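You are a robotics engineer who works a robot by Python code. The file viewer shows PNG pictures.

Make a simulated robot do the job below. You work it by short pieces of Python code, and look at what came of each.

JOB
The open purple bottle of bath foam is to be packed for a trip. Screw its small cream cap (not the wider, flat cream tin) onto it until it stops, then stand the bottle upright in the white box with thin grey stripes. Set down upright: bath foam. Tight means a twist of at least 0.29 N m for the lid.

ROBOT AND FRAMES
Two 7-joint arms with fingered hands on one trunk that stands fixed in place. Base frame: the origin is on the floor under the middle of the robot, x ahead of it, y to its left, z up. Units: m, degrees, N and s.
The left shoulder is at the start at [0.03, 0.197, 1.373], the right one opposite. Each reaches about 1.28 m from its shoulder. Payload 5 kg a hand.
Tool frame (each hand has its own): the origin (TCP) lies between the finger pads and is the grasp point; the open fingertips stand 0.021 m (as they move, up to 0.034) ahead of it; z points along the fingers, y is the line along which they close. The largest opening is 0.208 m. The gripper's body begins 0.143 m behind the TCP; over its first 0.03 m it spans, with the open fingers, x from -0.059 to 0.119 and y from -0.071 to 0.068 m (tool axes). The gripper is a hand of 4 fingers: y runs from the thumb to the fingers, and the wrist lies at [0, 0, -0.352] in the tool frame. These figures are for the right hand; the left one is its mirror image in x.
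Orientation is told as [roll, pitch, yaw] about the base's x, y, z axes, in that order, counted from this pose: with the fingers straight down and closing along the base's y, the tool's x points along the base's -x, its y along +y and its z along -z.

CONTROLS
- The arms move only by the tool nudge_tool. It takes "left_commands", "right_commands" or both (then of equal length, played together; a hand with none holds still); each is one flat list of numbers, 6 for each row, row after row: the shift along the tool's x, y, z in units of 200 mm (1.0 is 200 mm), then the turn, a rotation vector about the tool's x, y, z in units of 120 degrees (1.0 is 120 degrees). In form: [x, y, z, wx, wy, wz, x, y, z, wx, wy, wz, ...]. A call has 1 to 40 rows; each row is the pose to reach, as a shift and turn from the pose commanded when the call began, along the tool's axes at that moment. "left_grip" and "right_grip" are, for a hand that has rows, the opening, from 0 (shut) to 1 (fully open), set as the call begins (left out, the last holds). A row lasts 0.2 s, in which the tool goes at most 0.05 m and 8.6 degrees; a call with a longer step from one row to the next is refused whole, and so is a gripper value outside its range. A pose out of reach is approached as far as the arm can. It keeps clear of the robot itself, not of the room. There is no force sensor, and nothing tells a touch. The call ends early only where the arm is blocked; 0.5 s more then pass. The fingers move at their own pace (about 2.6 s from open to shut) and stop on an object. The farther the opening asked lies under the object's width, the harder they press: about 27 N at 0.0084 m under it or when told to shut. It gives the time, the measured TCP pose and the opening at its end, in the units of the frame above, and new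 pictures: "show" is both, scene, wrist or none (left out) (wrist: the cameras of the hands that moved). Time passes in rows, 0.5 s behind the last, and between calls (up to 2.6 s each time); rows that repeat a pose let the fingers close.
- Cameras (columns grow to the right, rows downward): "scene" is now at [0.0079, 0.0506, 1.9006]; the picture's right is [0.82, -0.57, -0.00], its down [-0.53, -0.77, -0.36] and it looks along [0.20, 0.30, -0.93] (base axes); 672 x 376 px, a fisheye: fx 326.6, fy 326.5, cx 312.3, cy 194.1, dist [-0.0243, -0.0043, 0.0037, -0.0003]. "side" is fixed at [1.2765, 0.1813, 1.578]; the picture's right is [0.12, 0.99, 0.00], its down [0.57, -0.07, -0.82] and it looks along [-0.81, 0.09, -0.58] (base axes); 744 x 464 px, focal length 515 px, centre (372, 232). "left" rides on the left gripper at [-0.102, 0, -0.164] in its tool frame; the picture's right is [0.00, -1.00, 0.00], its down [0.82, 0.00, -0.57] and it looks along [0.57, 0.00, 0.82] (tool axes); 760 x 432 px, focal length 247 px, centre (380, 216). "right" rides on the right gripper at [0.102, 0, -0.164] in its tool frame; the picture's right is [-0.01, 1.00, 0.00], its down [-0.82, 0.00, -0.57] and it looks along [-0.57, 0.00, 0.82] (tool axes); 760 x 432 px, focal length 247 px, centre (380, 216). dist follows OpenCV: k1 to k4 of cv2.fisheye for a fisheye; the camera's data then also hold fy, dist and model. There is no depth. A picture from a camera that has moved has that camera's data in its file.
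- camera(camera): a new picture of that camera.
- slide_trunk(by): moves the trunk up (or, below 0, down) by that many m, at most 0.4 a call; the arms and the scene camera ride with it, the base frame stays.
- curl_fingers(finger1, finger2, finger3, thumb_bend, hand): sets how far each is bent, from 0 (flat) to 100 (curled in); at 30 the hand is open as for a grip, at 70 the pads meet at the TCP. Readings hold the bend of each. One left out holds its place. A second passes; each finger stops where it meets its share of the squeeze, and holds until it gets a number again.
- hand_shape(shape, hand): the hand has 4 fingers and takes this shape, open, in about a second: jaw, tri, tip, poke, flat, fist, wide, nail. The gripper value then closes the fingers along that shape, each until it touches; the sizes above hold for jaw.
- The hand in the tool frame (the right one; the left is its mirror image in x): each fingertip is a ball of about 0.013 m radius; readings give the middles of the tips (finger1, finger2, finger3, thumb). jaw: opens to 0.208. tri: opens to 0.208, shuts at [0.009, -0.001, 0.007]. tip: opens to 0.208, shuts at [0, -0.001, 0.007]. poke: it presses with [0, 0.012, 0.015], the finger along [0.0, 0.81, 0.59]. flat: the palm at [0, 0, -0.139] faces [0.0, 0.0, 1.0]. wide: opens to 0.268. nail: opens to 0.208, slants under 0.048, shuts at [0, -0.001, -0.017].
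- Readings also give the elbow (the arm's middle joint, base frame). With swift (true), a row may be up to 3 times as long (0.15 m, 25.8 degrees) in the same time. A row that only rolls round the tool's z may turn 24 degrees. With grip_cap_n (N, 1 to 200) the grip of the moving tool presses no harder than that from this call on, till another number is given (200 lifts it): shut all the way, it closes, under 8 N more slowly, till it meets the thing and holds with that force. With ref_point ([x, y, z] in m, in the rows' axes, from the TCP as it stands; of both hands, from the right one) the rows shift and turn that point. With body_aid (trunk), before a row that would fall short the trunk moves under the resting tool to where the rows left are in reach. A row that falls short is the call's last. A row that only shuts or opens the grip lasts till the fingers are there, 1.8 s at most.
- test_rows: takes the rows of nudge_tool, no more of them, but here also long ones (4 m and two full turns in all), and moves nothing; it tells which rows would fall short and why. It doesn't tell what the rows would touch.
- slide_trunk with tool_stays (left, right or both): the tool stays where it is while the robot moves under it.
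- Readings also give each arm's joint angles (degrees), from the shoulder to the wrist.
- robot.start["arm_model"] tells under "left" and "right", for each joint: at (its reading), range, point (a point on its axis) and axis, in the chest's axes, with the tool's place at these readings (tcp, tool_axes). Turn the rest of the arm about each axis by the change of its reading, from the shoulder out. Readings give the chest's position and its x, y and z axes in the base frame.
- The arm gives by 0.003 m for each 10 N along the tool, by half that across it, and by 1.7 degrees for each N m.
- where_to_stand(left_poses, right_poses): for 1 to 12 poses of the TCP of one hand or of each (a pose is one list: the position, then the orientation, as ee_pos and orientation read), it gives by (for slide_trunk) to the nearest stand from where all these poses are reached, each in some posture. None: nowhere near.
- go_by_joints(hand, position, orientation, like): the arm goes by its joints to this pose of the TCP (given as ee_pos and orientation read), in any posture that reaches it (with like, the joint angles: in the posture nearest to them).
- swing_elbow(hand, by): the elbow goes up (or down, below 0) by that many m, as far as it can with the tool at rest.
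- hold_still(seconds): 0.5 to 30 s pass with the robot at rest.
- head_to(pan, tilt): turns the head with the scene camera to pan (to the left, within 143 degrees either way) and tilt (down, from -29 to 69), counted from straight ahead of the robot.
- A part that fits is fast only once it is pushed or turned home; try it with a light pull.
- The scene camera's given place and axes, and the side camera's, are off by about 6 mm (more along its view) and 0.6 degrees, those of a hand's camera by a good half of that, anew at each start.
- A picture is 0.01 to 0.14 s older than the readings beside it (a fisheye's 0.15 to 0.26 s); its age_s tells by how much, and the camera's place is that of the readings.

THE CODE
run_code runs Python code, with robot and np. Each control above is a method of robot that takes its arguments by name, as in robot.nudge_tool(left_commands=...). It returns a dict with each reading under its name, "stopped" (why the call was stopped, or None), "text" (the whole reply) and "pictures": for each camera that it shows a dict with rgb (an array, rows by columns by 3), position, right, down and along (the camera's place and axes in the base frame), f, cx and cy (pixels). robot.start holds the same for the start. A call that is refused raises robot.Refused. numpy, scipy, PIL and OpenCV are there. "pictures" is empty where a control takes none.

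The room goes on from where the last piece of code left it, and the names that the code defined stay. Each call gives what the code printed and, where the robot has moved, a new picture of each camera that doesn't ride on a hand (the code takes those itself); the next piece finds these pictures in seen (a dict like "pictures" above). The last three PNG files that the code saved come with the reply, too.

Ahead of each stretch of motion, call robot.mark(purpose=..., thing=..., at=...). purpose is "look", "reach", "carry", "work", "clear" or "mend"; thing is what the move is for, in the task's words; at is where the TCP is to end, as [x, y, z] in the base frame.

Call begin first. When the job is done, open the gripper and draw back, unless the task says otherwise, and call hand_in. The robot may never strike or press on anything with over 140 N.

Request:
begin()

```text
The code runs in /workdir/runs/start0.
time_s: 0.0
left_ee_pos: [0.3097, 0.4583, 1.2591]
left_orientation: [-0.1, 0.1, -0.1]
left_opening: 0.2078
left_shape: jaw
left_bend: [30.0, 30.0, 30.0, 30.0]
left_fingertips: [[-0.037, 0.1169, 0.0085], [0.0004, 0.1166, 0.0078], [0.0366, 0.1171, 0.0079], [0.0, -0.1203, 0.0059]]
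left_joint angles: [31.0, -16.7, 0.7, 132.7, -20.8, 55.3, 70.3]
left_elbow: [-0.0535, 0.3094, 1.8311]
right_ee_pos: [0.6527, 0.0395, 1.289]
right_orientation: [-0.2, -0.1, 0.0]
right_opening: 0.208
right_shape: jaw
right_bend: [30.0, 30.0, 30.0, 30.0]
right_fingertips: [[0.0375, 0.1158, 0.0088], [-0.0006, 0.1159, 0.0092], [-0.0366, 0.116, 0.0086], [0.0001, -0.1193, 0.0067]]
right_joint angles: [-32.8, 33.4, -8.4, 89.5, -14.6, 66.8, -57.7]
right_elbow: [0.287, -0.1796, 1.7796]
trunk travel left (down, up): [-0.225, 0.265]
chest position: [0.0047, 0.0018, 1.3711]
chest axes: [[1.0, -0.0002, -0.0025], [0.0002, 1.0, -0.0016], [0.0025, 0.0016, 1.0]]
head pan, tilt: [55.2, 68.8]
at 0 s; pictures: scene, side
```

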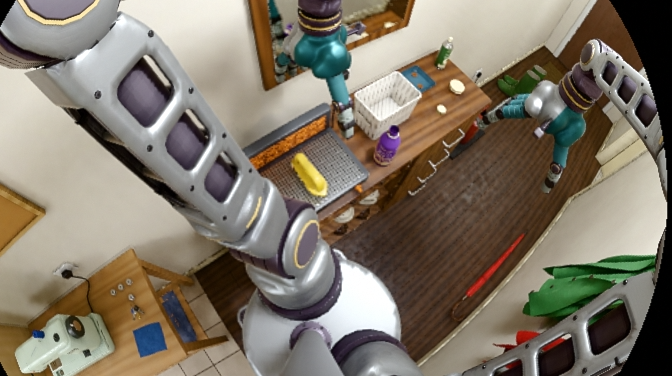

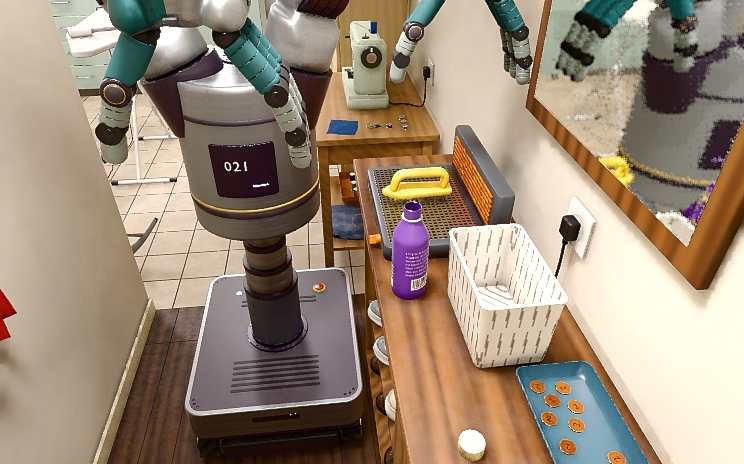

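```python
import json, cv2
from PIL import Image
print({k:(v if k not in('pictures',) else None) for k,v in robot.start.items()})
P={}
for c in ['scene','side','left','right']:
    r=robot.camera(camera=c)
    p=r['pictures'][c]; P[c]=p
    print(c,{k:v for k,v in p.items() if k!='rgb'})
def save(p,name,box=None,s=2):
    im=Image.fromarray(p['rgb'])
    if box: im=im.crop(box)
    im=im.resize((int(im.width*s),int(im.height*s)),Image.BICUBIC); im.save(name)
save(P['scene'],'scene.png',(230,20,560,240),4)
save(P['left'],'left.png',None,2)
save(P['right'],'right.png',None,2)
```

```text
{'stopped': None, 'text': 'time_s: 0.0\nleft_ee_pos: [0.3097, 0.4583, 1.2591]\nleft_orientation: [-0.1, 0.1, -0.1]\nleft_opening: 0.2078\nleft_shape: jaw\nleft_bend: [30.0, 30.0, 30.0, 30.0]\nleft_fingertips: [[-0.037, 0.1169, 0.0085], [0.0004, 0.1166, 0.0078], [0.0366, 0.1171, 0.0079], [0.0, -0.1203, 0.0059]]\nleft_joint angles: [31.0, -16.7, 0.7, 132.7, -20.8, 55.3, 70.3]\nleft_elbow: [-0.0535, 0.3094, 1.8311]\nright_ee_pos: [0.6527, 0.0395, 1.289]\nright_orientation: [-0.2, -0.1, 0.0]\nright_opening: 0.208\nright_shape: jaw\nright_bend: [30.0, 30.0, 30.0, 30.0]\nright_fingertips: [[0.0375, 0.1158, 0.0088], [-0.0006, 0.1159, 0.0092], [-0.0366, 0.116, 0.0086], [0.0001, -0.1193, 0.0067]]\nright_joint angles: [-32.8, 33.4, -8.4, 89.5, -14.6, 66.8, -57.7]\nright_elbow: [0.287, -0.1796, 1.7796]\ntrunk travel left (down, up): [-0.225, 0.265]\nchest position: [0.0047, 0.0018, 1.3711]\nchest axes: [[1.0, -0.0002, -0.0025], [0.0002, 1.0, -0.0016], [0.0025, 0.0016, 1.0]]\nhead pan, tilt: [55.2, 68.8]', 'time_s': 0.0, 'left_ee_pos': [0.3097, 0.4583, 1.2591], 'left_orientation': [-0.1, 0.1, -0.1], 'left_opening': 0.2078, 'left_shape': 'jaw', 'left_bend': [30.0, 30.0, 30.0, 30.0], 'left_fingertips':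 [[-0.037, 0.1169, 0.0085], [0.0004, 0.1166, 0.0078], [0.0366, 0.1171, 0.0079], [0.0, -0.1203, 0.0059]], 'left_joint angles': [31.0, -16.7, 0.7, 132.7, -20.8, 55.3, 70.3], 'left_elbow': [-0.0535, 0.3094, 1.8311], 'right_ee_pos': [0.6527, 0.0395, 1.289], 'right_orientation': [-0.2, -0.1, 0.0], 'right_opening': 0.208, 'right_shape': 'jaw', 'right_bend': [30.0, 30.0, 30.0, 30.0], 'right_fingertips': [[0.0375, 0.1158, 0.0088], [-0.0006, 0.1159, 0.0092], [-0.0366, 0.116, 0.0086], [0.0001, -0.1193, 0.0067]], 'right_joint angles': [-32.8, 33.4, -8.4, 89.5, -14.6, 66.8, -57.7], 'right_elbow': [0.287, -0.1796, 1.7796], 'trunk travel left (down, up)': [-0.225, 0.265], 'chest position': [0.0047, 0.0018, 1.3711], 'chest axes': [[1.0, -0.0002, -0.0025], [0.0002, 1.0, -0.0016], [0.0025, 0.0016, 1.0]], 'head pan, tilt': [55.2, 68.8], 'pictures': None, 'arm_model': {'left': {'at': [31.01, -16.67, 0.72, 132.69, -20.82, 55.28, 70.31], 'range': [[-129.0, 129.0], [-84.0, 118.0], [-147.0, 147.0], [2.0, 147.0], [-164.0, 164.0], [-115.0, 115.0], [-172.0, 172.0]], 'point': [[0.0269, 0.134, -0.1652], [0.0265, 0.1947, 0.0021], [-0.0091, 0.2217, 0.1385], [-0.0566, 0.3085, 0.4613], [0.0694, 0.3699, 0.4146], [0.3025, 0.4534, 0.2446], [0.3028, 0.4535, 0.1746]], 'axis': [[-0.0024, 0.3414, 0.9399], [-0.5145, 0.8055, -0.2939], [0.2482, -0.1882, -0.9503], [-0.5042, 0.8125, -0.2926], [-0.7763, -0.2779, 0.5658], [-0.3368, 0.9416, 0.0005], [-0.0041, -0.002, 1.0]], 'slides': [False, False, False, False, False, False, False], 'tcp': [0.3039, 0.454, -0.1075], 'tool_axes': [[-1.0, 0.0002, -0.0041], [0.0002, 1.0, 0.002], [0.0041, 0.002, -1.0]]}, 'right': {'at': [-32.78, 33.42, -8.44, 89.46, -14.64, 66.8, -57.73], 'range': [[-129.0, 129.0], [-84.0, 118.0], [-147.0, 147.0], [2.0, 147.0], [-164.0, 164.0], [-115.0,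 115.0], [-172.0, 172.0]], 'point': [[0.0269, -0.1377, -0.1656], [0.0265, -0.199, 0.0015], [0.0927, -0.2001, 0.1288], [0.2804, -0.1814, 0.4089], [0.41, -0.1125, 0.3922], [0.6439, 0.0351, 0.2752], [0.6441, 0.0352, 0.2052]], 'axis': [[0.0024, 0.3444, -0.9388], [-0.5422, 0.7893, 0.2881], [0.4608, -0.0074, 0.8875], [-0.4332, 0.8708, 0.2322], [0.7789, 0.4914, -0.3897], [-0.5338, 0.8456, -0.0006], [0.0042, 0.002, -1.0]], 'slides': [False, False, False, False, False, False, False], 'tcp': [0.6453, 0.0358, -0.077], 'tool_axes': [[-1.0, 0.0002, -0.0042], [0.0002, 1.0, 0.002], [0.0042, 0.002, -1.0]]}}}
scene {'position': array([0.0079, 0.0506, 1.9006]), 'right': array([ 0.8214, -0.5703, -0.0012]), 'down': array([-0.5325, -0.7661, -0.3598]), 'along': array([ 0.2043,  0.2962, -0.933 ]), 'f': 326.6, 'cx': 312.3, 'cy': 194.1, 'fy': 326.5, 'dist': array([-0.0243, -0.0043,  0.0037, -0.0003]), 'model': 'fisheye', 'age_s': 0.206}
side {'position': array([1.2765, 0.1813, 1.578 ]), 'right': array([0.1151, 0.9934, 0.    ]), 'down': array([ 0.5742, -0.0665, -0.816 ]), 'along': array([-0.8106,  0.0939, -0.578 ]), 'f': 515.1, 'cx': 372.0, 'cy': 232.0, 'age_s': 0.047}
left {'position': array([0.4128, 0.4597, 1.4225]), 'right': array([ 4.2e-03, -1.0e+00,  7.0e-04]), 'down': array([-0.8203, -0.0031,  0.572 ]), 'along': array([-0.572 , -0.003 , -0.8203]), 'f': 246.6, 'cx': 380.0, 'cy': 216.0, 'age_s': 0.026}
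right {'position': array([0.5501, 0.0404, 1.4537]), 'right': array([ 0.0059,  1.    , -0.0015]), 'down': array([ 0.8204, -0.004 ,  0.5717]), 'along': array([ 0.5717, -0.0046, -0.8204]), 'f': 246.6, 'cx': 380.0, 'cy': 216.0, 'age_s': 0.037}
at 0 s; pictures: scene.png, left.png, right.png
```

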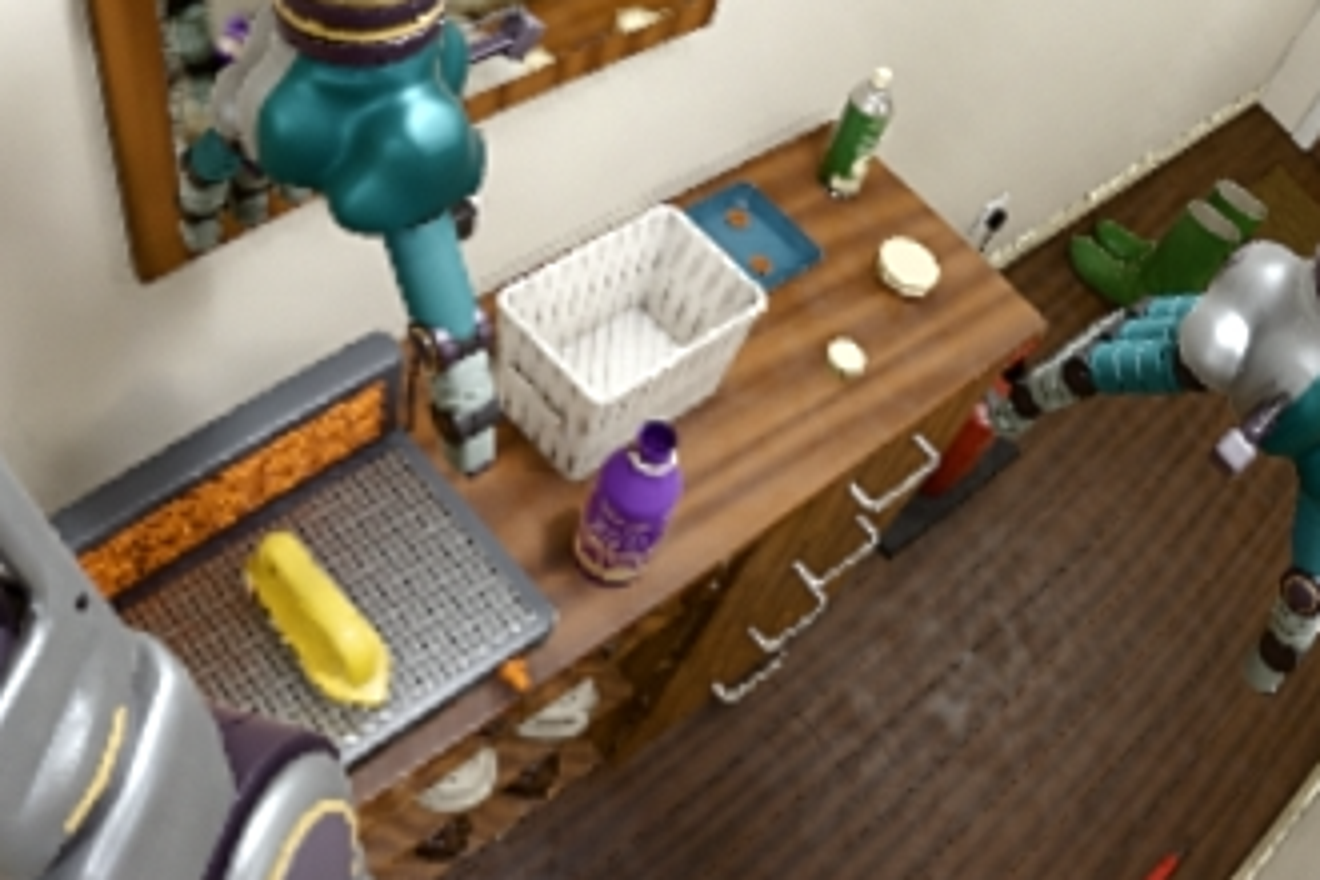

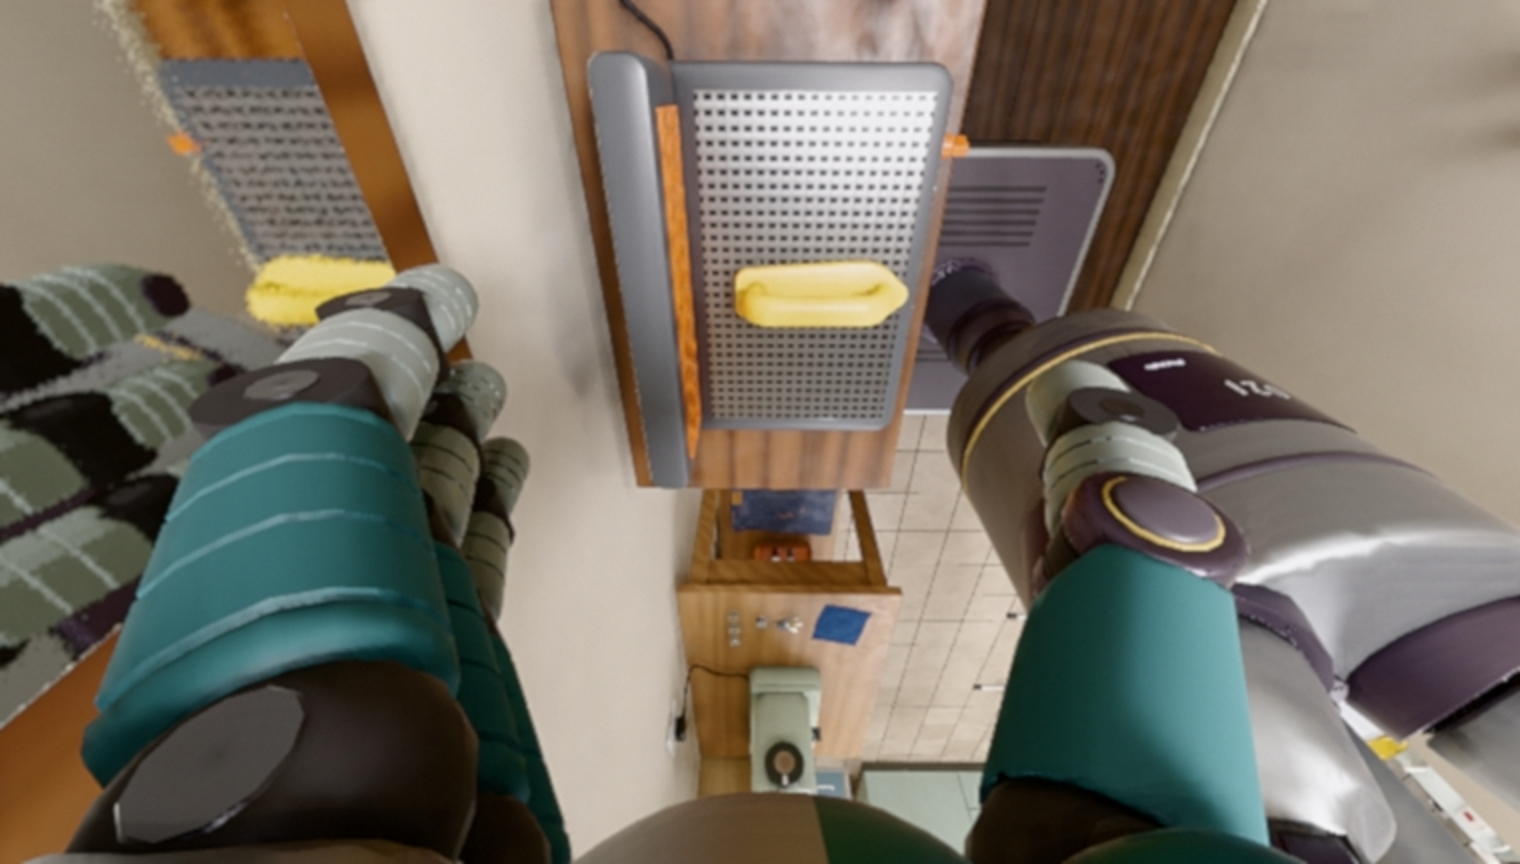

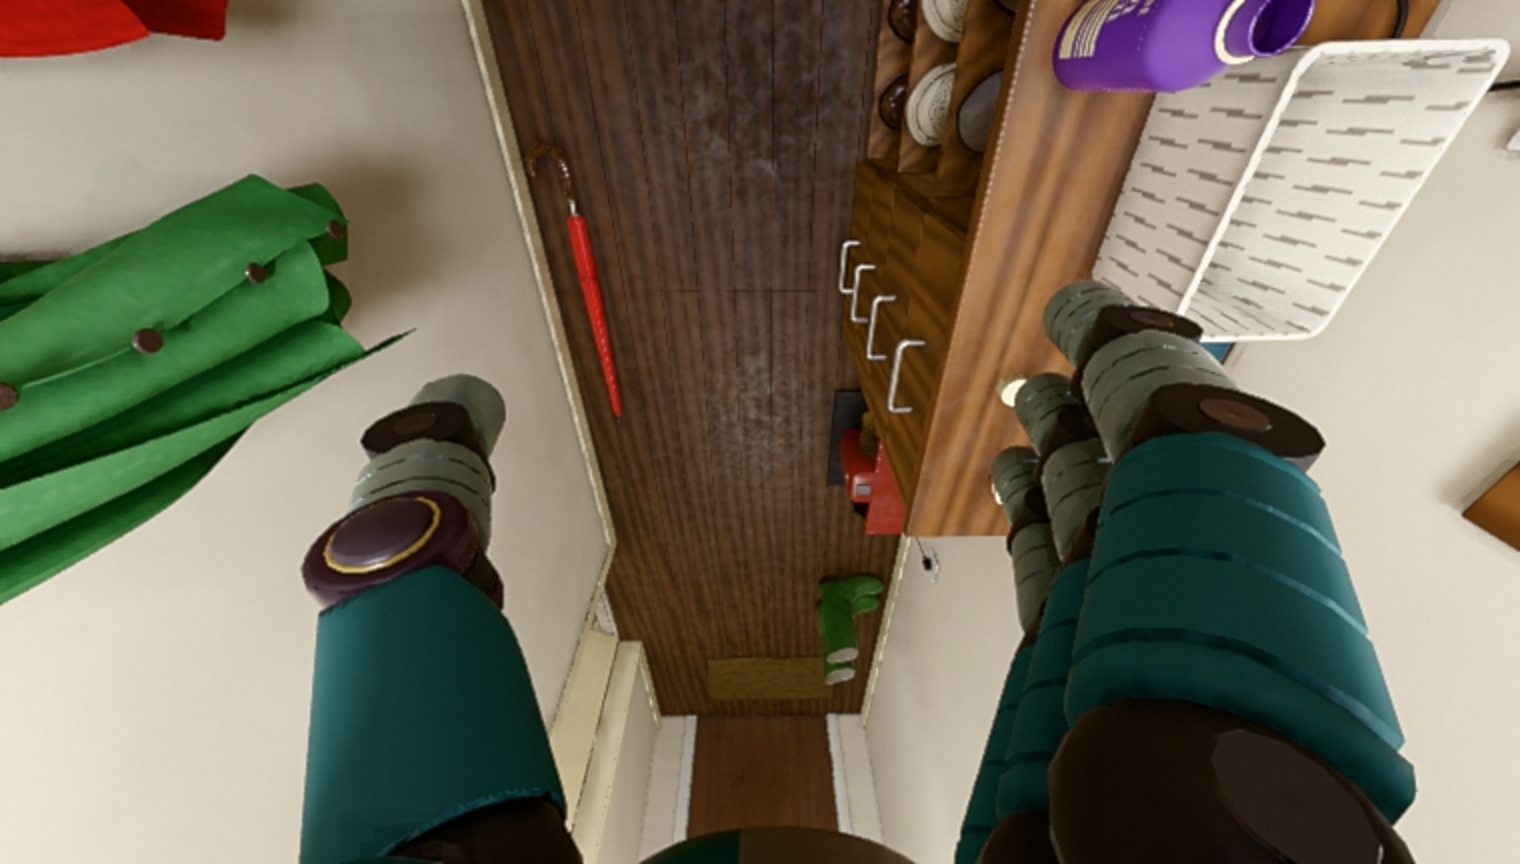

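```python
from PIL import ImageDraw
def zoom(p,name,box,s=6,step=10,marks=None):
    im=Image.fromarray(p['rgb']).crop(box)
    im=im.resize((int(im.width*s),int(im.height*s)),Image.BICUBIC)
    d=ImageDraw.Draw(im)
    x0,y0,x1,y1=box
    if step:
        for x in range((x0//step+1)*step,x1,step):
            X=(x-x0+0.5)*s; d.line([(X,0),(X,8)],fill=(255,0,0)); d.text((X-8,10),str(x),fill=(255,0,0))
            for y in range((y0//step+1)*step,y1,step):
                Y=(y-y0+.5)*s; d.ellipse([X-1,Y-1,X+1,Y+1],fill=(0,255,0))
        for y in range((y0//step+1)*step,y1,step):
            Y=(y-y0+.5)*s; d.line([(0,Y),(8,Y)],fill=(255,0,0)); d.text((10,Y-5),str(y),fill=(255,0,0))
    if marks is not None:
        for m in marks:
            X=(m[0]-x0+.5)*s;Y=(m[1]-y0+.5)*s; d.ellipse([X-1.5,Y-1.5,X+1.5,Y+1.5],fill=(255,0,0))
    im.save(name)
zoom(P['side'],'a.png',(370,185,590,385),5)
zoom(P['scene'],'b.png',(340,50,480,180),8)
zoom(P['right'],'c.png',(480,0,760,260),4)
```

```text
at 0 s; pictures: a.png, b.png, c.png
```

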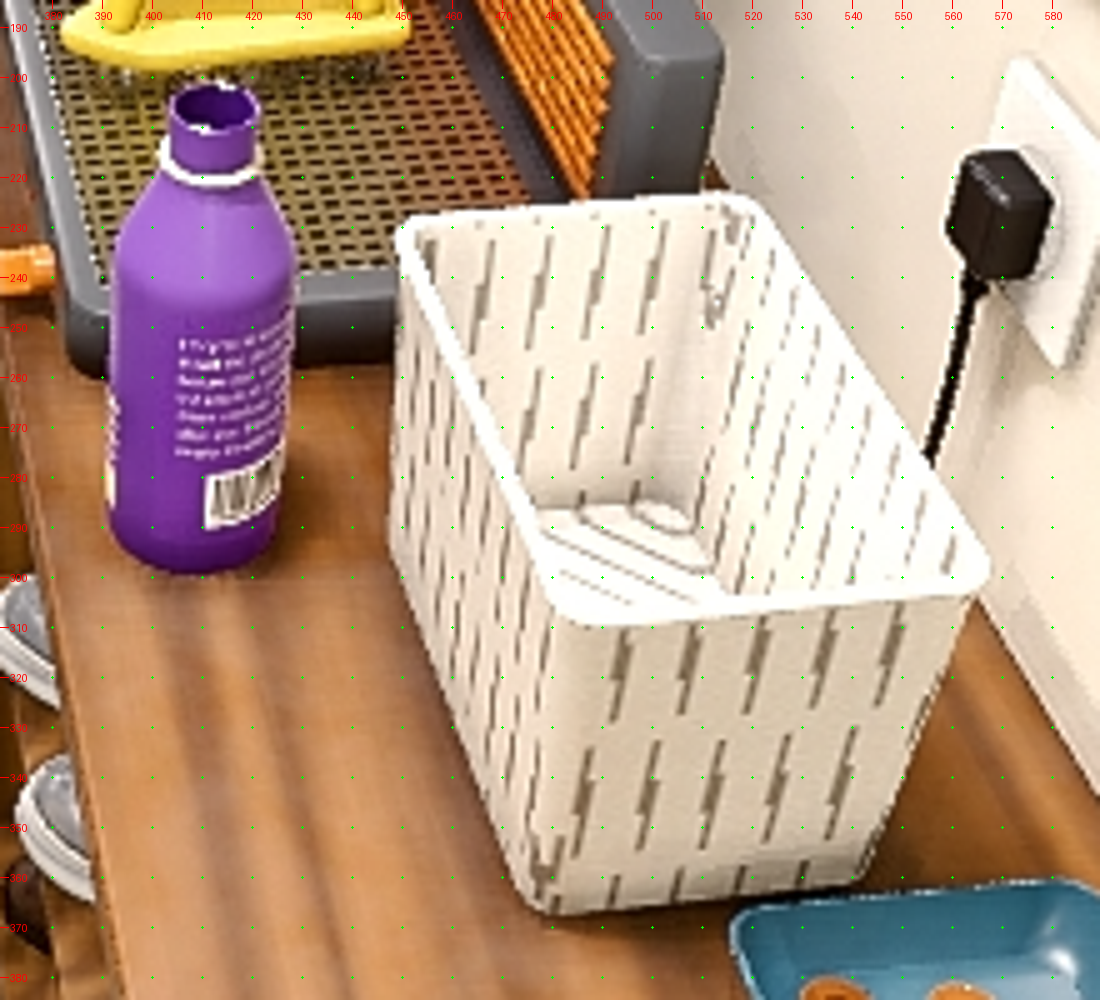

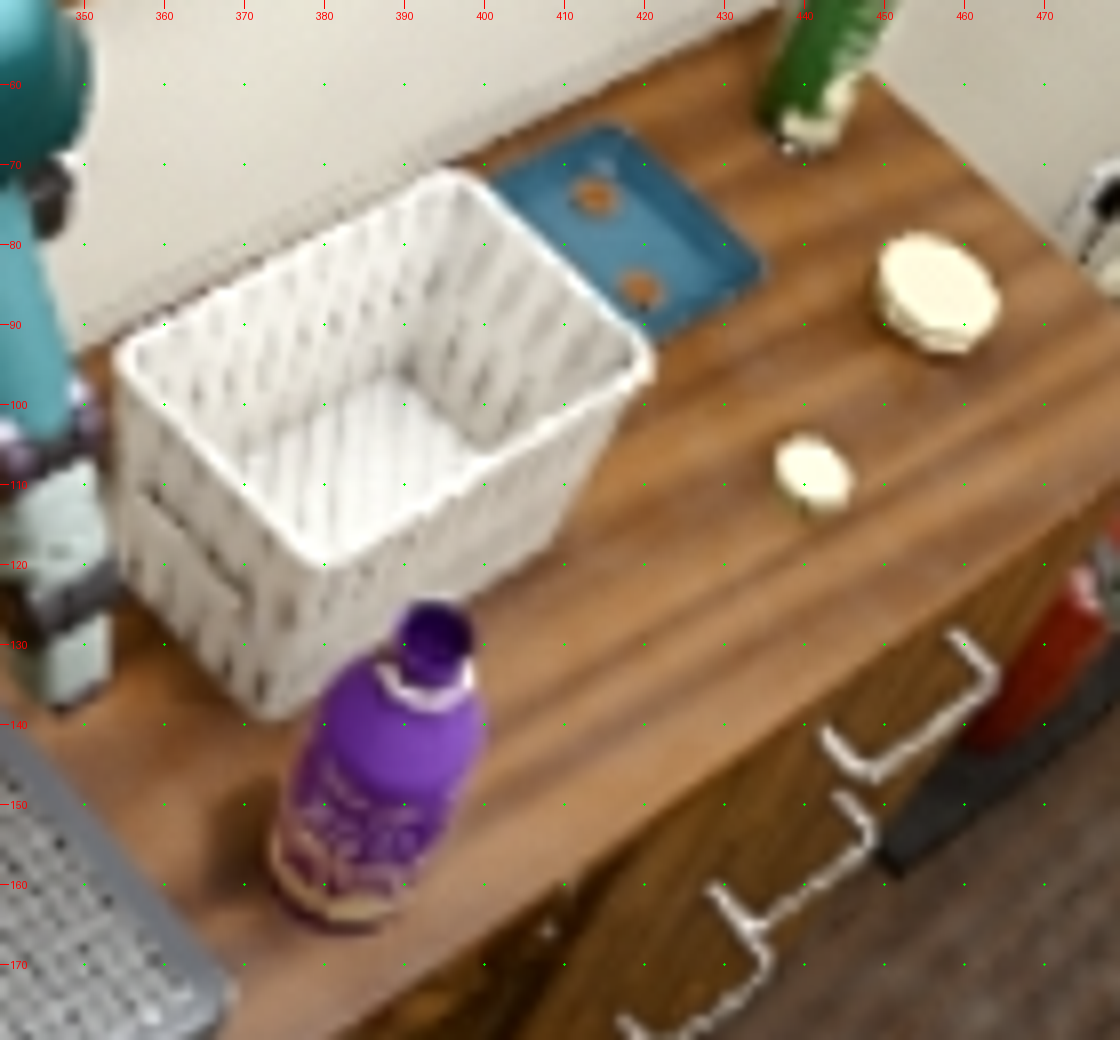

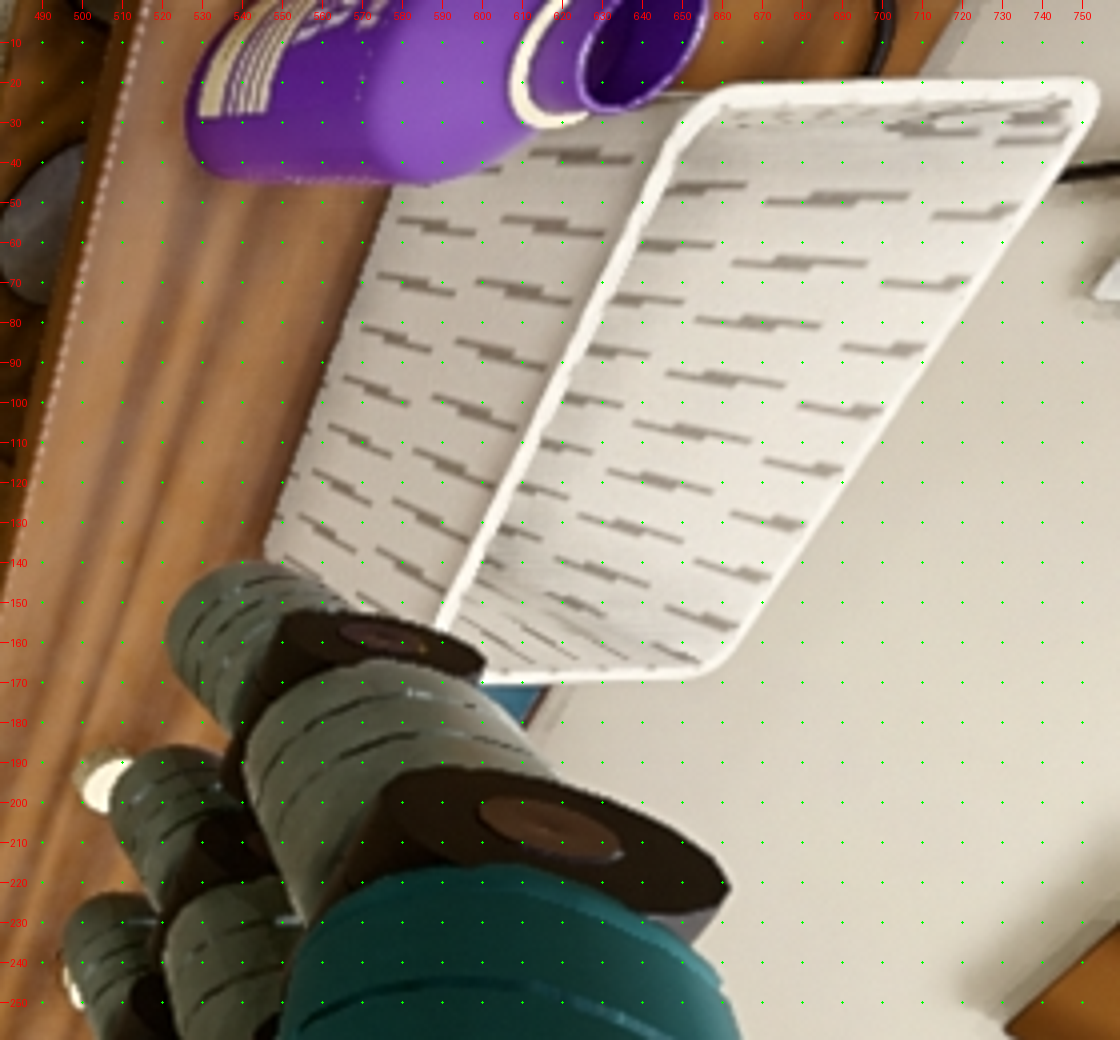

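```python
from scipy.spatial.transform import Rotation as Rot
np.set_printoptions(precision=4,suppress=True,linewidth=160)
def ray(p,u,v):
    if p.get('model')=='fisheye':
        K=np.array([[p['f'],0,p['cx']],[0,p['fy'],p['cy']],[0,0,1.]])
        x,y=cv2.fisheye.undistortPoints(np.array([[[u,v]]],float),K,np.array(p['dist'],float))[0,0]
    else:
        x,y=(u-p['cx'])/p['f'],(v-p['cy'])/p['f']
    d=x*p['right']+y*p['down']+p['along']; return np.array(p['position']),d/np.linalg.norm(d)
def proj(p,X):
    X=np.atleast_2d(X)-p['position']
    c=np.stack([X@p['right'],X@p['down'],X@p['along']],1)
    if p.get('model')=='fisheye':
        r=np.hypot(c[:,0],c[:,1]); th=np.arctan2(r,c[:,2]); k=p['dist']
        td=th*(1+k[0]*th**2+k[1]*th**4+k[2]*th**6+k[3]*th**8)
        return np.stack([p['f']*td*c[:,0]/r+p['cx'],p['fy']*td*c[:,1]/r+p['cy']],1)
    return np.stack([p['f']*c[:,0]/c[:,2]+p['cx'],p['f']*c[:,1]/c[:,2]+p['cy']],1)
def tri(obs):
    A=np.zeros((3,3));b=np.zeros(3);R=[]
    for p,u,v in obs:
        o,d=ray(p,u,v);M=np.eye(3)-np.outer(d,d);A+=M;b+=M@o;R.append((M,o))
    X=np.linalg.solve(A,b); return X,np.array([np.linalg.norm(M@(X-o)) for M,o in R])
def onz(p,u,v,z):
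    o,d=ray(p,u,v); return o+d*(z-o[2])/d[2]
S,D,Rr=P['scene'],P['side'],P['right']
print('mouth',tri([(S,394.2,129),(D,412.5,206),(Rr,641,9)]))
print('cap top',tri([(S,441.3,108.2),(D,471.5,441),(Rr,508,196)]))
print('box near-aisle',tri([(S,380,119.5),(D,450,229),(Rr,654,25)]))
print('box near-wall',tri([(S,354.5,94),(D,519,224.5),(Rr,752,21)]))
print('box far-wall',tri([(S,396,71.5),(D,566,300),(Rr,657,167)]))
print('box far-aisle',tri([(S,420.5,95),(D,483,307)]))
print('box bottom far aisle',tri([(S,408,118),(D,476,366),(Rr,545,139)]))
print('box bottom near aisle',tri([(S,373,139.5),(D,448,292)]))
print('tray corner',tri([(S,368,175),(D,385,248),(P['left'],471,33)]))
zoom(D,'a.png',(440,410,510,464),14,5)
zoom(D,'b.png',(385,190,440,305),10,5)
```

```text
mouth (array([0.5146, 0.3425, 1.0827]), array([0.0029, 0.0024, 0.0039]))
cap top (array([0.8669, 0.3721, 0.9029]), array([0.0057, 0.0027, 0.0076]))
box near-aisle (array([0.5273, 0.4115, 1.035 ]), array([0.0027, 0.0031, 0.0048]))
box near-wall (array([0.5244, 0.5428, 1.0324]), array([0.0018, 0.0034, 0.0042]))
box far-wall (array([0.7301, 0.5458, 1.0321]), array([0.0058, 0.0029, 0.0071]))
box far-aisle (array([0.725 , 0.4161, 1.0309]), array([0.0005, 0.0005]))
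box bottom far aisle (array([0.7229, 0.421 , 0.8859]), array([0.0068, 0.0045, 0.009 ]))
box bottom near aisle (array([0.532 , 0.4202, 0.8887]), array([0.0005, 0.0005]))
tray corner (array([0.4204, 0.3104, 0.9209]), array([0.0067, 0.0033, 0.0078]))
at 0 s; pictures: a.png, b.png
```

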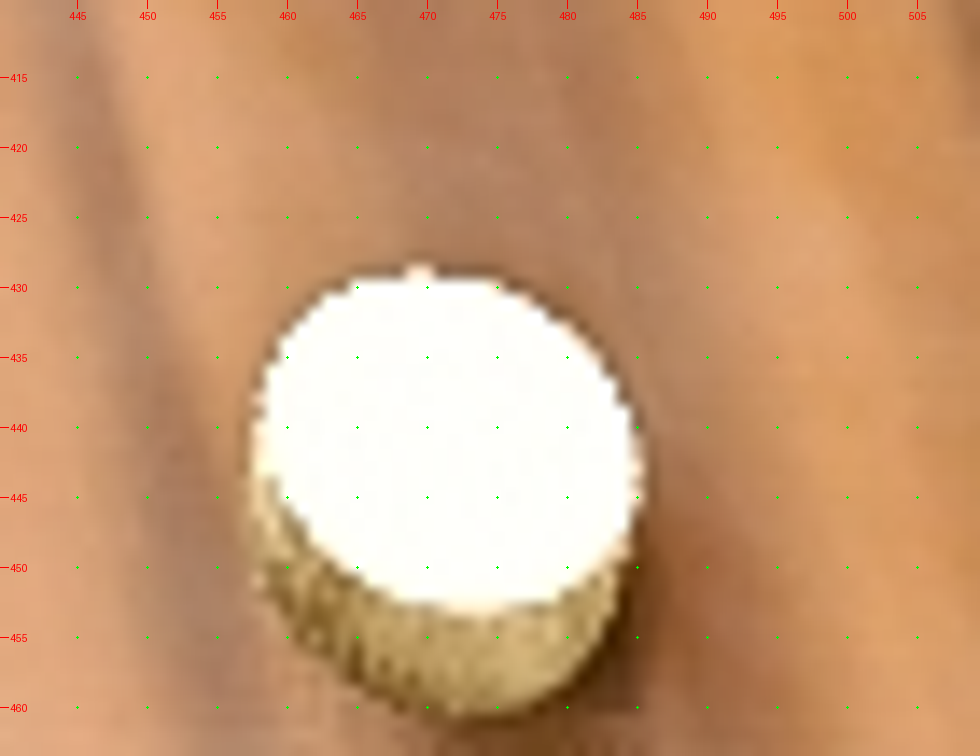

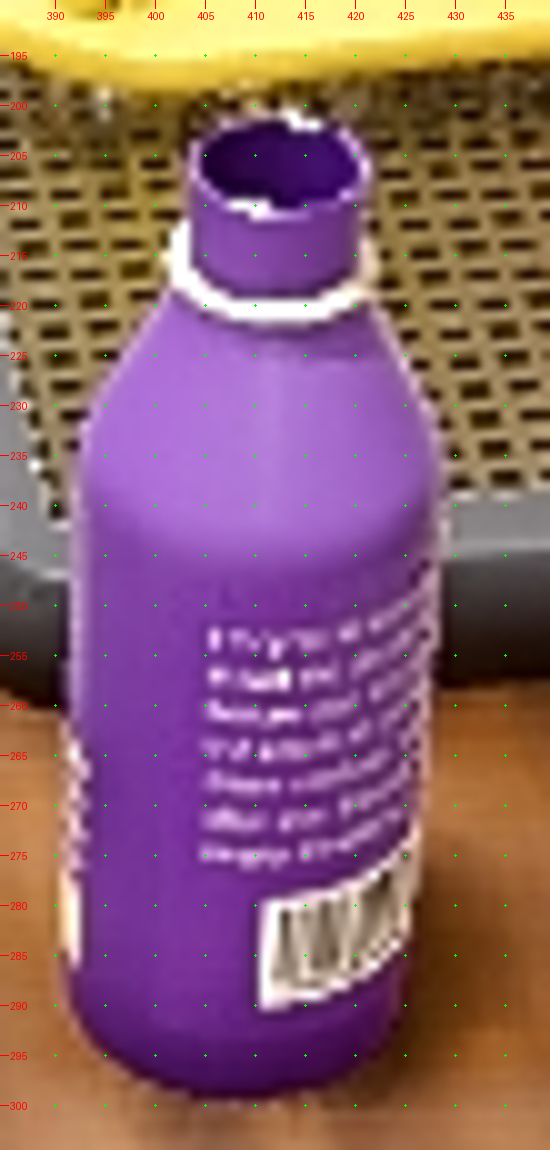

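```python
L=P['left']; zt=0.886
print('counter back edge',onz(L,276,2,zt),onz(L,318,243,zt),onz(S,437,51,zt),onz(S,350,93,zt))
print('counter front edge',onz(L,492,2,zt),onz(L,445,243,zt),onz(D,410,463,zt),onz(D,354,160,zt),onz(Rr,454,267,zt))
print('mirror corner near',tri([(S,266,90),(D,527,108)]))
print('mirror corner far',tri([(S,408,24),(D,700,289),(Rr,733,258)]))
print('green bottle base',onz(S,440,65,zt),'tin',onz(S,456.5,85.5,zt+.02))
print('plug',onz(D,570,228,1.0))
# bottle profile from side cam
B=np.array([0.5146,0.3425])
def z_at(p,xy,v):
    zs=np.linspace(0.8,1.2,4001); uv=proj(p,np.c_[np.tile(xy,(len(zs),1)),zs]); i=np.argmin(abs(uv[:,1]-v)); 
    X=np.r_[xy,zs[i]]; return zs[i],uv[i,0],((X-p['position'])@p['along'])/p['f']
for v in [206,215.5,235.5,288]: print(v,z_at(D,B,v))
C=onz(D,471.3,441.2,0.905);print(C, z_at(D,C[:2],441.2), z_at(D,C[:2],449))
def Rof(o): 
    return Rot.from_euler('xyz',o,degrees=True).as_matrix()@np.diag([-1.,1,-1])
def oof(R): return Rot.from_matrix(R@np.diag([-1.,1,-1])).as_euler('xyz',degrees=True)
def Rside(az,dn=0):
    a,d=np.radians([az,dn]); z=np.array([np.cos(a)*np.cos(d),np.sin(a)*np.cos(d),-np.sin(d)])
    x=np.array([0,0,1.]); x=x-z*(x@z); x/=np.linalg.norm(x); return np.c_[x,np.cross(z,x),z]
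for az in [60,75,90]:
    print(az,oof(Rside(az)),robot.where_to_stand(left_poses=[[0.867,0.372,0.915,0,0,0],[0.515,0.3425,1.09,0,0,90],[0.625,0.478,1.26,0,0,-90]],right_poses=[[0.515,0.3425,0.965,*oof(Rside(az))]])['text'])
```

```text
counter back edge [0.4691 0.6314 0.886 ] [-0.0565  0.6353  0.886 ] [1.1251 0.6312 0.886 ] [0.5973 0.6399 0.886 ]
counter front edge [0.4706 0.2745 0.886 ] [-0.0552  0.2706  0.886 ] [0.8773 0.282  0.886 ] [-0.0583  0.2834  0.886 ] [1.1505 0.2785 0.886 ]
mirror corner near (array([0.2488, 0.6403, 1.1486]), array([0.0008, 0.0008]))
mirror corner far (array([0.8484, 0.639 , 1.1508]), array([0.0025, 0.0019, 0.0035]))
green bottle base [1.0639 0.5578 0.886 ] tin [1.0198 0.4237 0.906 ]
plug [0.4971 0.6629 1.    ]
206 (np.float64(1.0855), np.float64(412.67434996629925), np.float64(0.0017810091632692682))
215.5 (np.float64(1.0652), np.float64(412.1606997868396), np.float64(0.001803788041157057))
235.5 (np.float64(1.0208), np.float64(411.0812505890012), np.float64(0.0018536098233352747))
288 (np.float64(0.8916000000000001), np.float64(408.2463080725594), np.float64(0.0019985867210250436))
[0.8656 0.3725 0.905 ] (np.float64(0.905), np.float64(471.3097605698006), np.float64(0.0014366303247290064)) (np.float64(0.8854), np.float64(469.81234956069403), np.float64(0.0014586237240689405))
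solution.py:74: UserWarning: Gimbal lock detected. Setting third angle to zero since it is not possible to uniquely determine all angles.
60 [120.  90.   0.] by: 0.0
75 [105.  90.   0.] by: 0.0
90 [90. 90.  0.] by: 0.0
at 0 s; pictures: scene, side
```

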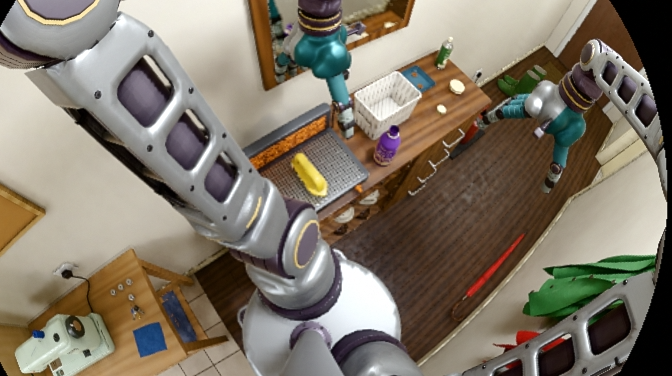

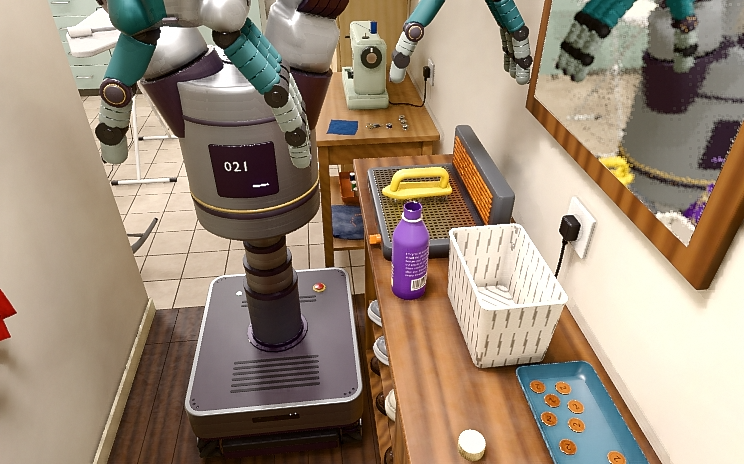

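```python
import warnings; warnings.filterwarnings('ignore')
from scipy.interpolate import CubicSpline, PchipInterpolator
from scipy.spatial.transform import Slerp
print('right wall',onz(D,100,463,0),onz(D,155,305,0),onz(Rr,240,5,0),onz(Rr,306,272,0))
print('coat',tri([(S,523,310),(Rr,127,88)]))
cmd={'left':(np.array(robot.start['left_ee_pos']),Rof([0,0,0])),'right':(np.array(robot.start['right_ee_pos']),Rof([0,0,0]))}
def Rdown(yaw): return Rof([0,0,yaw])
def ease(n,a=0.25):
    t=np.linspace(0,1,1001); v=np.minimum(1,np.minimum(t,1-t)/a); s=np.cumsum(v); s=(s-s[0])/(s[-1]-s[0])
    return np.interp(np.arange(1,n+1)/n,t,s)
def path(hand,pts,Rend=None,n=10,yaws=None,a=0.25,rspan=(0,1)):
    p0,R0=cmd[hand]; Q=np.array([p0]+[np.array(p,float) for p in pts])
    d=np.r_[0,np.cumsum(np.linalg.norm(np.diff(Q,axis=0),axis=1)+1e-6)]; d/=d[-1]
    f=PchipInterpolator(d,Q); s=ease(n,a); out=[]
    for si in s:
        u=np.clip((si-rspan[0])/(rspan[1]-rspan[0]),0,1)
        if yaws is not None: R=Rot.from_euler('z',yaws*u,degrees=True).as_matrix()@R0
        elif Rend is not None: R=R0@Rot.from_rotvec(Rot.from_matrix(R0.T@Rend).as_rotvec()*u).as_matrix()
        else: R=R0
        out.append((f(si),R))
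    return out
def rows(hand,poses):
    p0,R0=cmd[hand]; out=[]; prev=np.zeros(3); mx=[0,0]; pp,Rp=p0,R0
    for p,R in poses:
        rv=Rot.from_matrix(R0.T@R).as_rotvec(); th=np.linalg.norm(rv)
        if th>1e-6:
            c=[rv/th*(th+2*np.pi*k) for k in(-1,0,1)]; rv=min(c,key=lambda x:np.linalg.norm(x-prev))
        prev=rv; out+=list(R0.T@(p-p0)/0.2)+list(np.degrees(rv)/120)
        mx=[max(mx[0],np.linalg.norm(p-pp)),max(mx[1],np.degrees(Rot.from_matrix(Rp.T@R).magnitude()))]; pp,Rp=p,R
    print(hand,'rows',len(poses),'max step',np.round(mx,3))
    return [float(x) for x in out]
def brief(r,hands=('left','right')):
    print('t',r['time_s'],'stopped',r['stopped'])
    for h in hands:
        print(h,r[h+'_ee_pos'],r[h+'_orientation'],'open',r[h+'_opening'],'bend',r[h+'_bend'],'\n  J',r[h+'_joint angles'],'elbow',r[h+'_elbow'],'\n  tips',r[h+'_fingertips'])
    print('chest',r.get('chest position'))
def test(left=None,right=None):
    kw={}
    if left: kw['left_commands']=rows('left',left)
    if right: kw['right_commands']=rows('right',right)
    r=robot.test_rows(**kw); print(r['text']); return r
def go(left=None,right=None,**kw):
    global last
    if left: kw['left_commands']=rows('left',left)
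    if right: kw['right_commands']=rows('right',right)
    r=robot.nudge_tool(**kw); last=r
    if left: cmd['left']=left[-1]
    if right: cmd['right']=right[-1]
    brief(r,[h for h,x in(('left',left),('right',right)) if x])
    if r['stopped']: print(r['text'])
    return r
AZ=75; RS=Rside(AZ); zS=RS[:,2]
Bg=np.array([0.5146,0.3425,0.965])
pr=path('right',[[0.57,0.11,1.08],Bg-0.13*zS],RS,n=22)
pl=path('left',[[0.62,0.39,1.22],[0.80,0.372,1.13],[0.866,0.372,1.02]],yaws=20,n=22)
r=test(pl,pr); print(r.keys())
```

```text
right wall [ 0.2503 -0.5885  0.    ] [-0.4928 -0.5786 -0.    ] [ 0.4017 -0.5915  0.    ] [ 2.1431 -0.6033  0.    ]
coat (array([ 0.6014, -0.4289,  0.9142]), array([0.0252, 0.0252]))
left rows 22 max step [0.042 1.212]
right rows 22 max step [0.026 7.819]
every row is in reach
left fingertips at the last pose, as now bent (base frame): [[0.86, 0.493, 1.013], [0.825, 0.48, 1.013], [0.791, 0.468, 1.013], [0.906, 0.257, 1.015]]
right fingertips at the last pose, as now bent (base frame): [[0.593, 0.195, 1.004], [0.593, 0.195, 0.967], [0.593, 0.195, 0.93], [0.366, 0.252, 0.966]]
dict_keys(['stopped', 'text', 'every row is in reach', 'left fingertips at the last pose, as now bent (base frame)', 'right fingertips at the last pose, as now bent (base frame)', 'pictures'])
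at 0 s; pictures: scene, side
```

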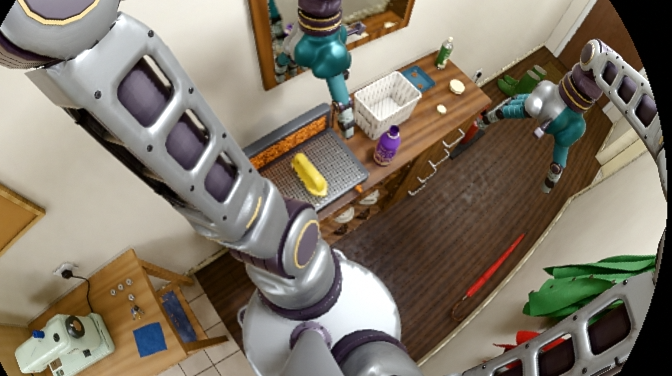

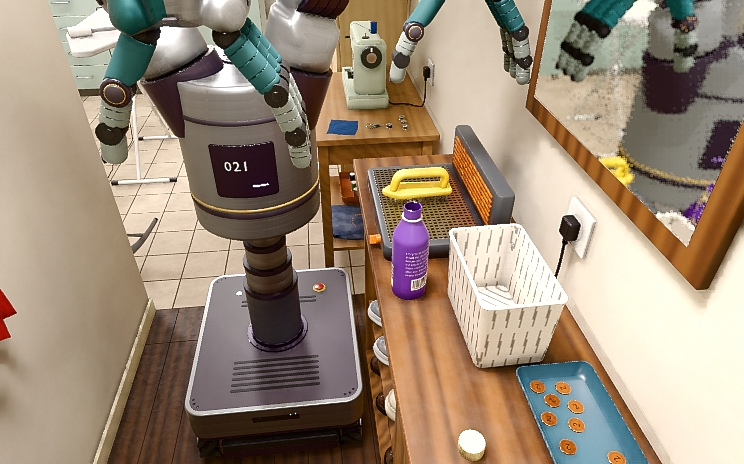

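```python
AM=robot.start['arm_model']; CH=np.array(robot.start['chest position']); CA=np.array(robot.start['chest axes']).T
def fk(h,q,ch=None):
    m=AM[h]; R=np.eye(3); t=np.zeros(3); pts=[];ax=[]
    for i in range(7):
        p=R@np.array(m['point'][i])+t; a=R@np.array(m['axis'][i]); a/=np.linalg.norm(a); pts.append(p); ax.append(a)
        Ri=Rot.from_rotvec(a*np.radians(q[i]-m['at'][i])).as_matrix(); R=Ri@R; t=Ri@(t-p)+p
    ch=CH if ch is None else ch
    return CA@(R@np.array(m['tcp'])+t)+ch, CA@R@np.array(m['tool_axes']).T, np.array(pts)@CA.T+ch, np.array(ax)@CA.T
def follow(h,q,poses,every=3):
    q=np.array(q,float)
    for k,(p,R) in enumerate(poses):
        for it in range(20):
            P_,R_,pts,ax=fk(h,q); e=np.r_[p-P_,Rot.from_matrix(R@R_.T).as_rotvec()]
            J=np.r_[np.cross(ax,P_-pts).T,ax.T]; q+=np.degrees(np.linalg.pinv(J)@e*0.5)
        if k%every==0 or k==len(poses)-1: print(k,q.round(0),'elbow',pts[3].round(3),'wrist',pts[5].round(3))
    return q
q=follow('right',AM['right']['at'],pr+[(Bg-d*zS,RS) for d in(0.09,0.05,0)])
q=follow('left',AM['left']['at'],pl+[(np.array([0.866,0.372,z]),Rdown(20)) for z in(0.98,0.94,0.91)])
```

```text
0 [-32.  34.  -8.  89. -14.  67. -58.] elbow [ 0.291 -0.177  1.776] wrist [0.654 0.037 1.639]
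3 [-27.  35.  -7.  91.  -6.  64. -58.] elbow [ 0.309 -0.194  1.764] wrist [0.673 0.    1.6  ]
6 [-16.  38.  -4.  96.  10.  57. -60.] elbow [ 0.346 -0.234  1.733] wrist [ 0.689 -0.074  1.502]
9 [ -3.  43.   3. 103.  28.  50. -66.] elbow [ 0.387 -0.29   1.682] wrist [ 0.67  -0.141  1.375]
12 [ 13.  52.  12. 110.  46.  43. -78.] elbow [ 0.424 -0.364  1.594] wrist [ 0.613 -0.182  1.236]
15 [ 29.  67.  22. 116.  65.  37. -96.] elbow [ 0.436 -0.446  1.443] wrist [ 0.519 -0.18   1.097]
18 [  42.   84.   26.  118.   78.   35. -113.] elbow [ 0.403 -0.485  1.276] wrist [ 0.424 -0.143  0.995]
21 [  45.   91.   27.  118.   82.   36. -118.] elbow [ 0.384 -0.486  1.221] wrist [ 0.39  -0.123  0.965]
24 [  36.  101.   35.  110.   94.   31. -127.] elbow [ 0.42  -0.392  1.169] wrist [0.423 0.002 0.965]
0 [ 31. -16.   1. 132. -21.  55.  71.] elbow [-0.044  0.315  1.832] wrist [0.313 0.457 1.611]
3 [ 30. -10.   5. 128. -21.  55.  78.] elbow [-0.003  0.338  1.831] wrist [0.368 0.442 1.61 ]
6 [ 26.   2.  11. 119. -24.  56.  92.] elbow [0.09  0.379 1.813] wrist [0.476 0.416 1.599]
9 [ 22.  16.  12. 105. -27.  59. 103.] elbow [0.191 0.402 1.776] wrist [0.589 0.395 1.579]
12 [ 18.  30.  11.  89. -29.  62. 109.] elbow [0.294 0.402 1.718] wrist [0.701 0.38  1.545]
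15 [ 15.  44.  10.  72. -30.  65. 111.] elbow [0.385 0.387 1.637] wrist [0.8   0.372 1.482]
18 [ 15.  56.   9.  60. -30.  65. 112.] elbow [0.437 0.372 1.56 ] wrist [0.853 0.372 1.404]
21 [ 15.  59.   9.  56. -30.  64. 112.] elbow [0.452 0.367 1.531] wrist [0.866 0.372 1.372]
24 [ 17.  67.   7.  54. -31.  58. 112.] elbow [0.471 0.366 1.465] wrist [0.866 0.372 1.262]
at 0 s; pictures: none, as the robot has not moved
```

```python
print('green tip',tri([(S,523,310),(Rr,207,165)]))
print('red',tri([(D,19,312),(S,494,345)]),tri([(D,19,312),(Rr,112,20)]),tri([(S,494,345),(Rr,112,20)]))
for az in (55,65):
    RS=Rside(az); zS=RS[:,2]; print(az)
    pr=path('right',[[0.60,0.16,1.16],[0.52,0.21,1.02],Bg-0.12*zS],RS,n=22)
    q=follow('right',AM['right']['at'],pr+[(Bg-d*zS,RS) for d in(0.09,0.05,0)])
zoom(S,'a.png',(440,220,672,376),5,20)
```

```text
green tip (array([ 0.9187, -0.6689,  0.4413]), array([0.0635, 0.0635]))
red (array([ 0.4397, -0.4467,  0.8422]), array([0.0035, 0.0035])) (array([ 0.5142, -0.3989,  0.9166]), array([0.015, 0.015])) (array([ 0.4898, -0.5083,  0.7748]), array([0.0284, 0.0284]))
55
0 [-32.  34.  -8.  89. -14.  67. -58.] elbow [ 0.291 -0.177  1.776] wrist [0.654 0.038 1.64 ]
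3 [-29.  35.  -7.  90.  -6.  63. -55.] elbow [ 0.306 -0.186  1.767] wrist [0.667 0.019 1.611]
6 [-20.  36.  -2.  97.  12.  51. -54.] elbow [ 0.332 -0.221  1.747] wrist [ 0.665 -0.03   1.523]
9 [ -3.  40.  10. 110.  36.  35. -65.] elbow [ 0.37  -0.289  1.7  ] wrist [ 0.619 -0.085  1.395]
12 [ 29.  58.  37. 122.  64.  14. -96.] elbow [ 0.416 -0.445  1.52 ] wrist [ 0.53  -0.122  1.238]
15 [  68.  107.   55.  128.   51.  -17. -110.] elbow [ 0.232 -0.522  1.081] wrist [ 0.407 -0.114  1.088]
18 [  95.  128.   38.  129.   35.  -14. -111.] elbow [ 0.026 -0.424  0.949] wrist [ 0.286 -0.067  0.992]
21 [ 106.  131.   29.  128.   31.  -10. -111.] elbow [-0.038 -0.386  0.937] wrist [ 0.244 -0.044  0.965]
24 [  99.  147.   35.  117.   29.  -15. -113.] elbow [ 0.021 -0.274  0.899] wrist [0.313 0.054 0.965]
65
0 [-32.  34.  -8.  89. -14.  67. -58.] elbow [ 0.291 -0.177  1.776] wrist [0.654 0.039 1.64 ]
3 [-29.  36.  -7.  89.  -6.  64. -55.] elbow [ 0.309 -0.184  1.765] wrist [0.671 0.022 1.612]
6 [-20.  38.  -2.  94.  11.  56. -54.] elbow [ 0.34  -0.213  1.74 ] wrist [ 0.681 -0.024  1.528]
9 [ -6.  41.   6. 105.  32.  43. -62.] elbow [ 0.377 -0.27   1.698] wrist [ 0.65  -0.079  1.405]
12 [ 16.  52.  22. 116.  56.  29. -83.] elbow [ 0.423 -0.374  1.587] wrist [ 0.576 -0.122  1.255]
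15 [  44.   79.   40.  123.   83.   14. -121.] elbow [ 0.391 -0.51   1.318] wrist [ 0.465 -0.129  1.103]
18 [  56.   98.   35.  124.  101.   23. -148.] elbow [ 0.313 -0.516  1.149] wrist [ 0.355 -0.101  0.996]
21 [  59.  103.   32.  124.   99.   28. -149.] elbow [ 0.283 -0.506  1.104] wrist [ 0.315 -0.085  0.965]
24 [  47.  111.   39.  114.  113.   29. -157.] elbow [ 0.349 -0.405  1.079] wrist [0.366 0.023 0.965]
at 0 s; pictures: a.png
```

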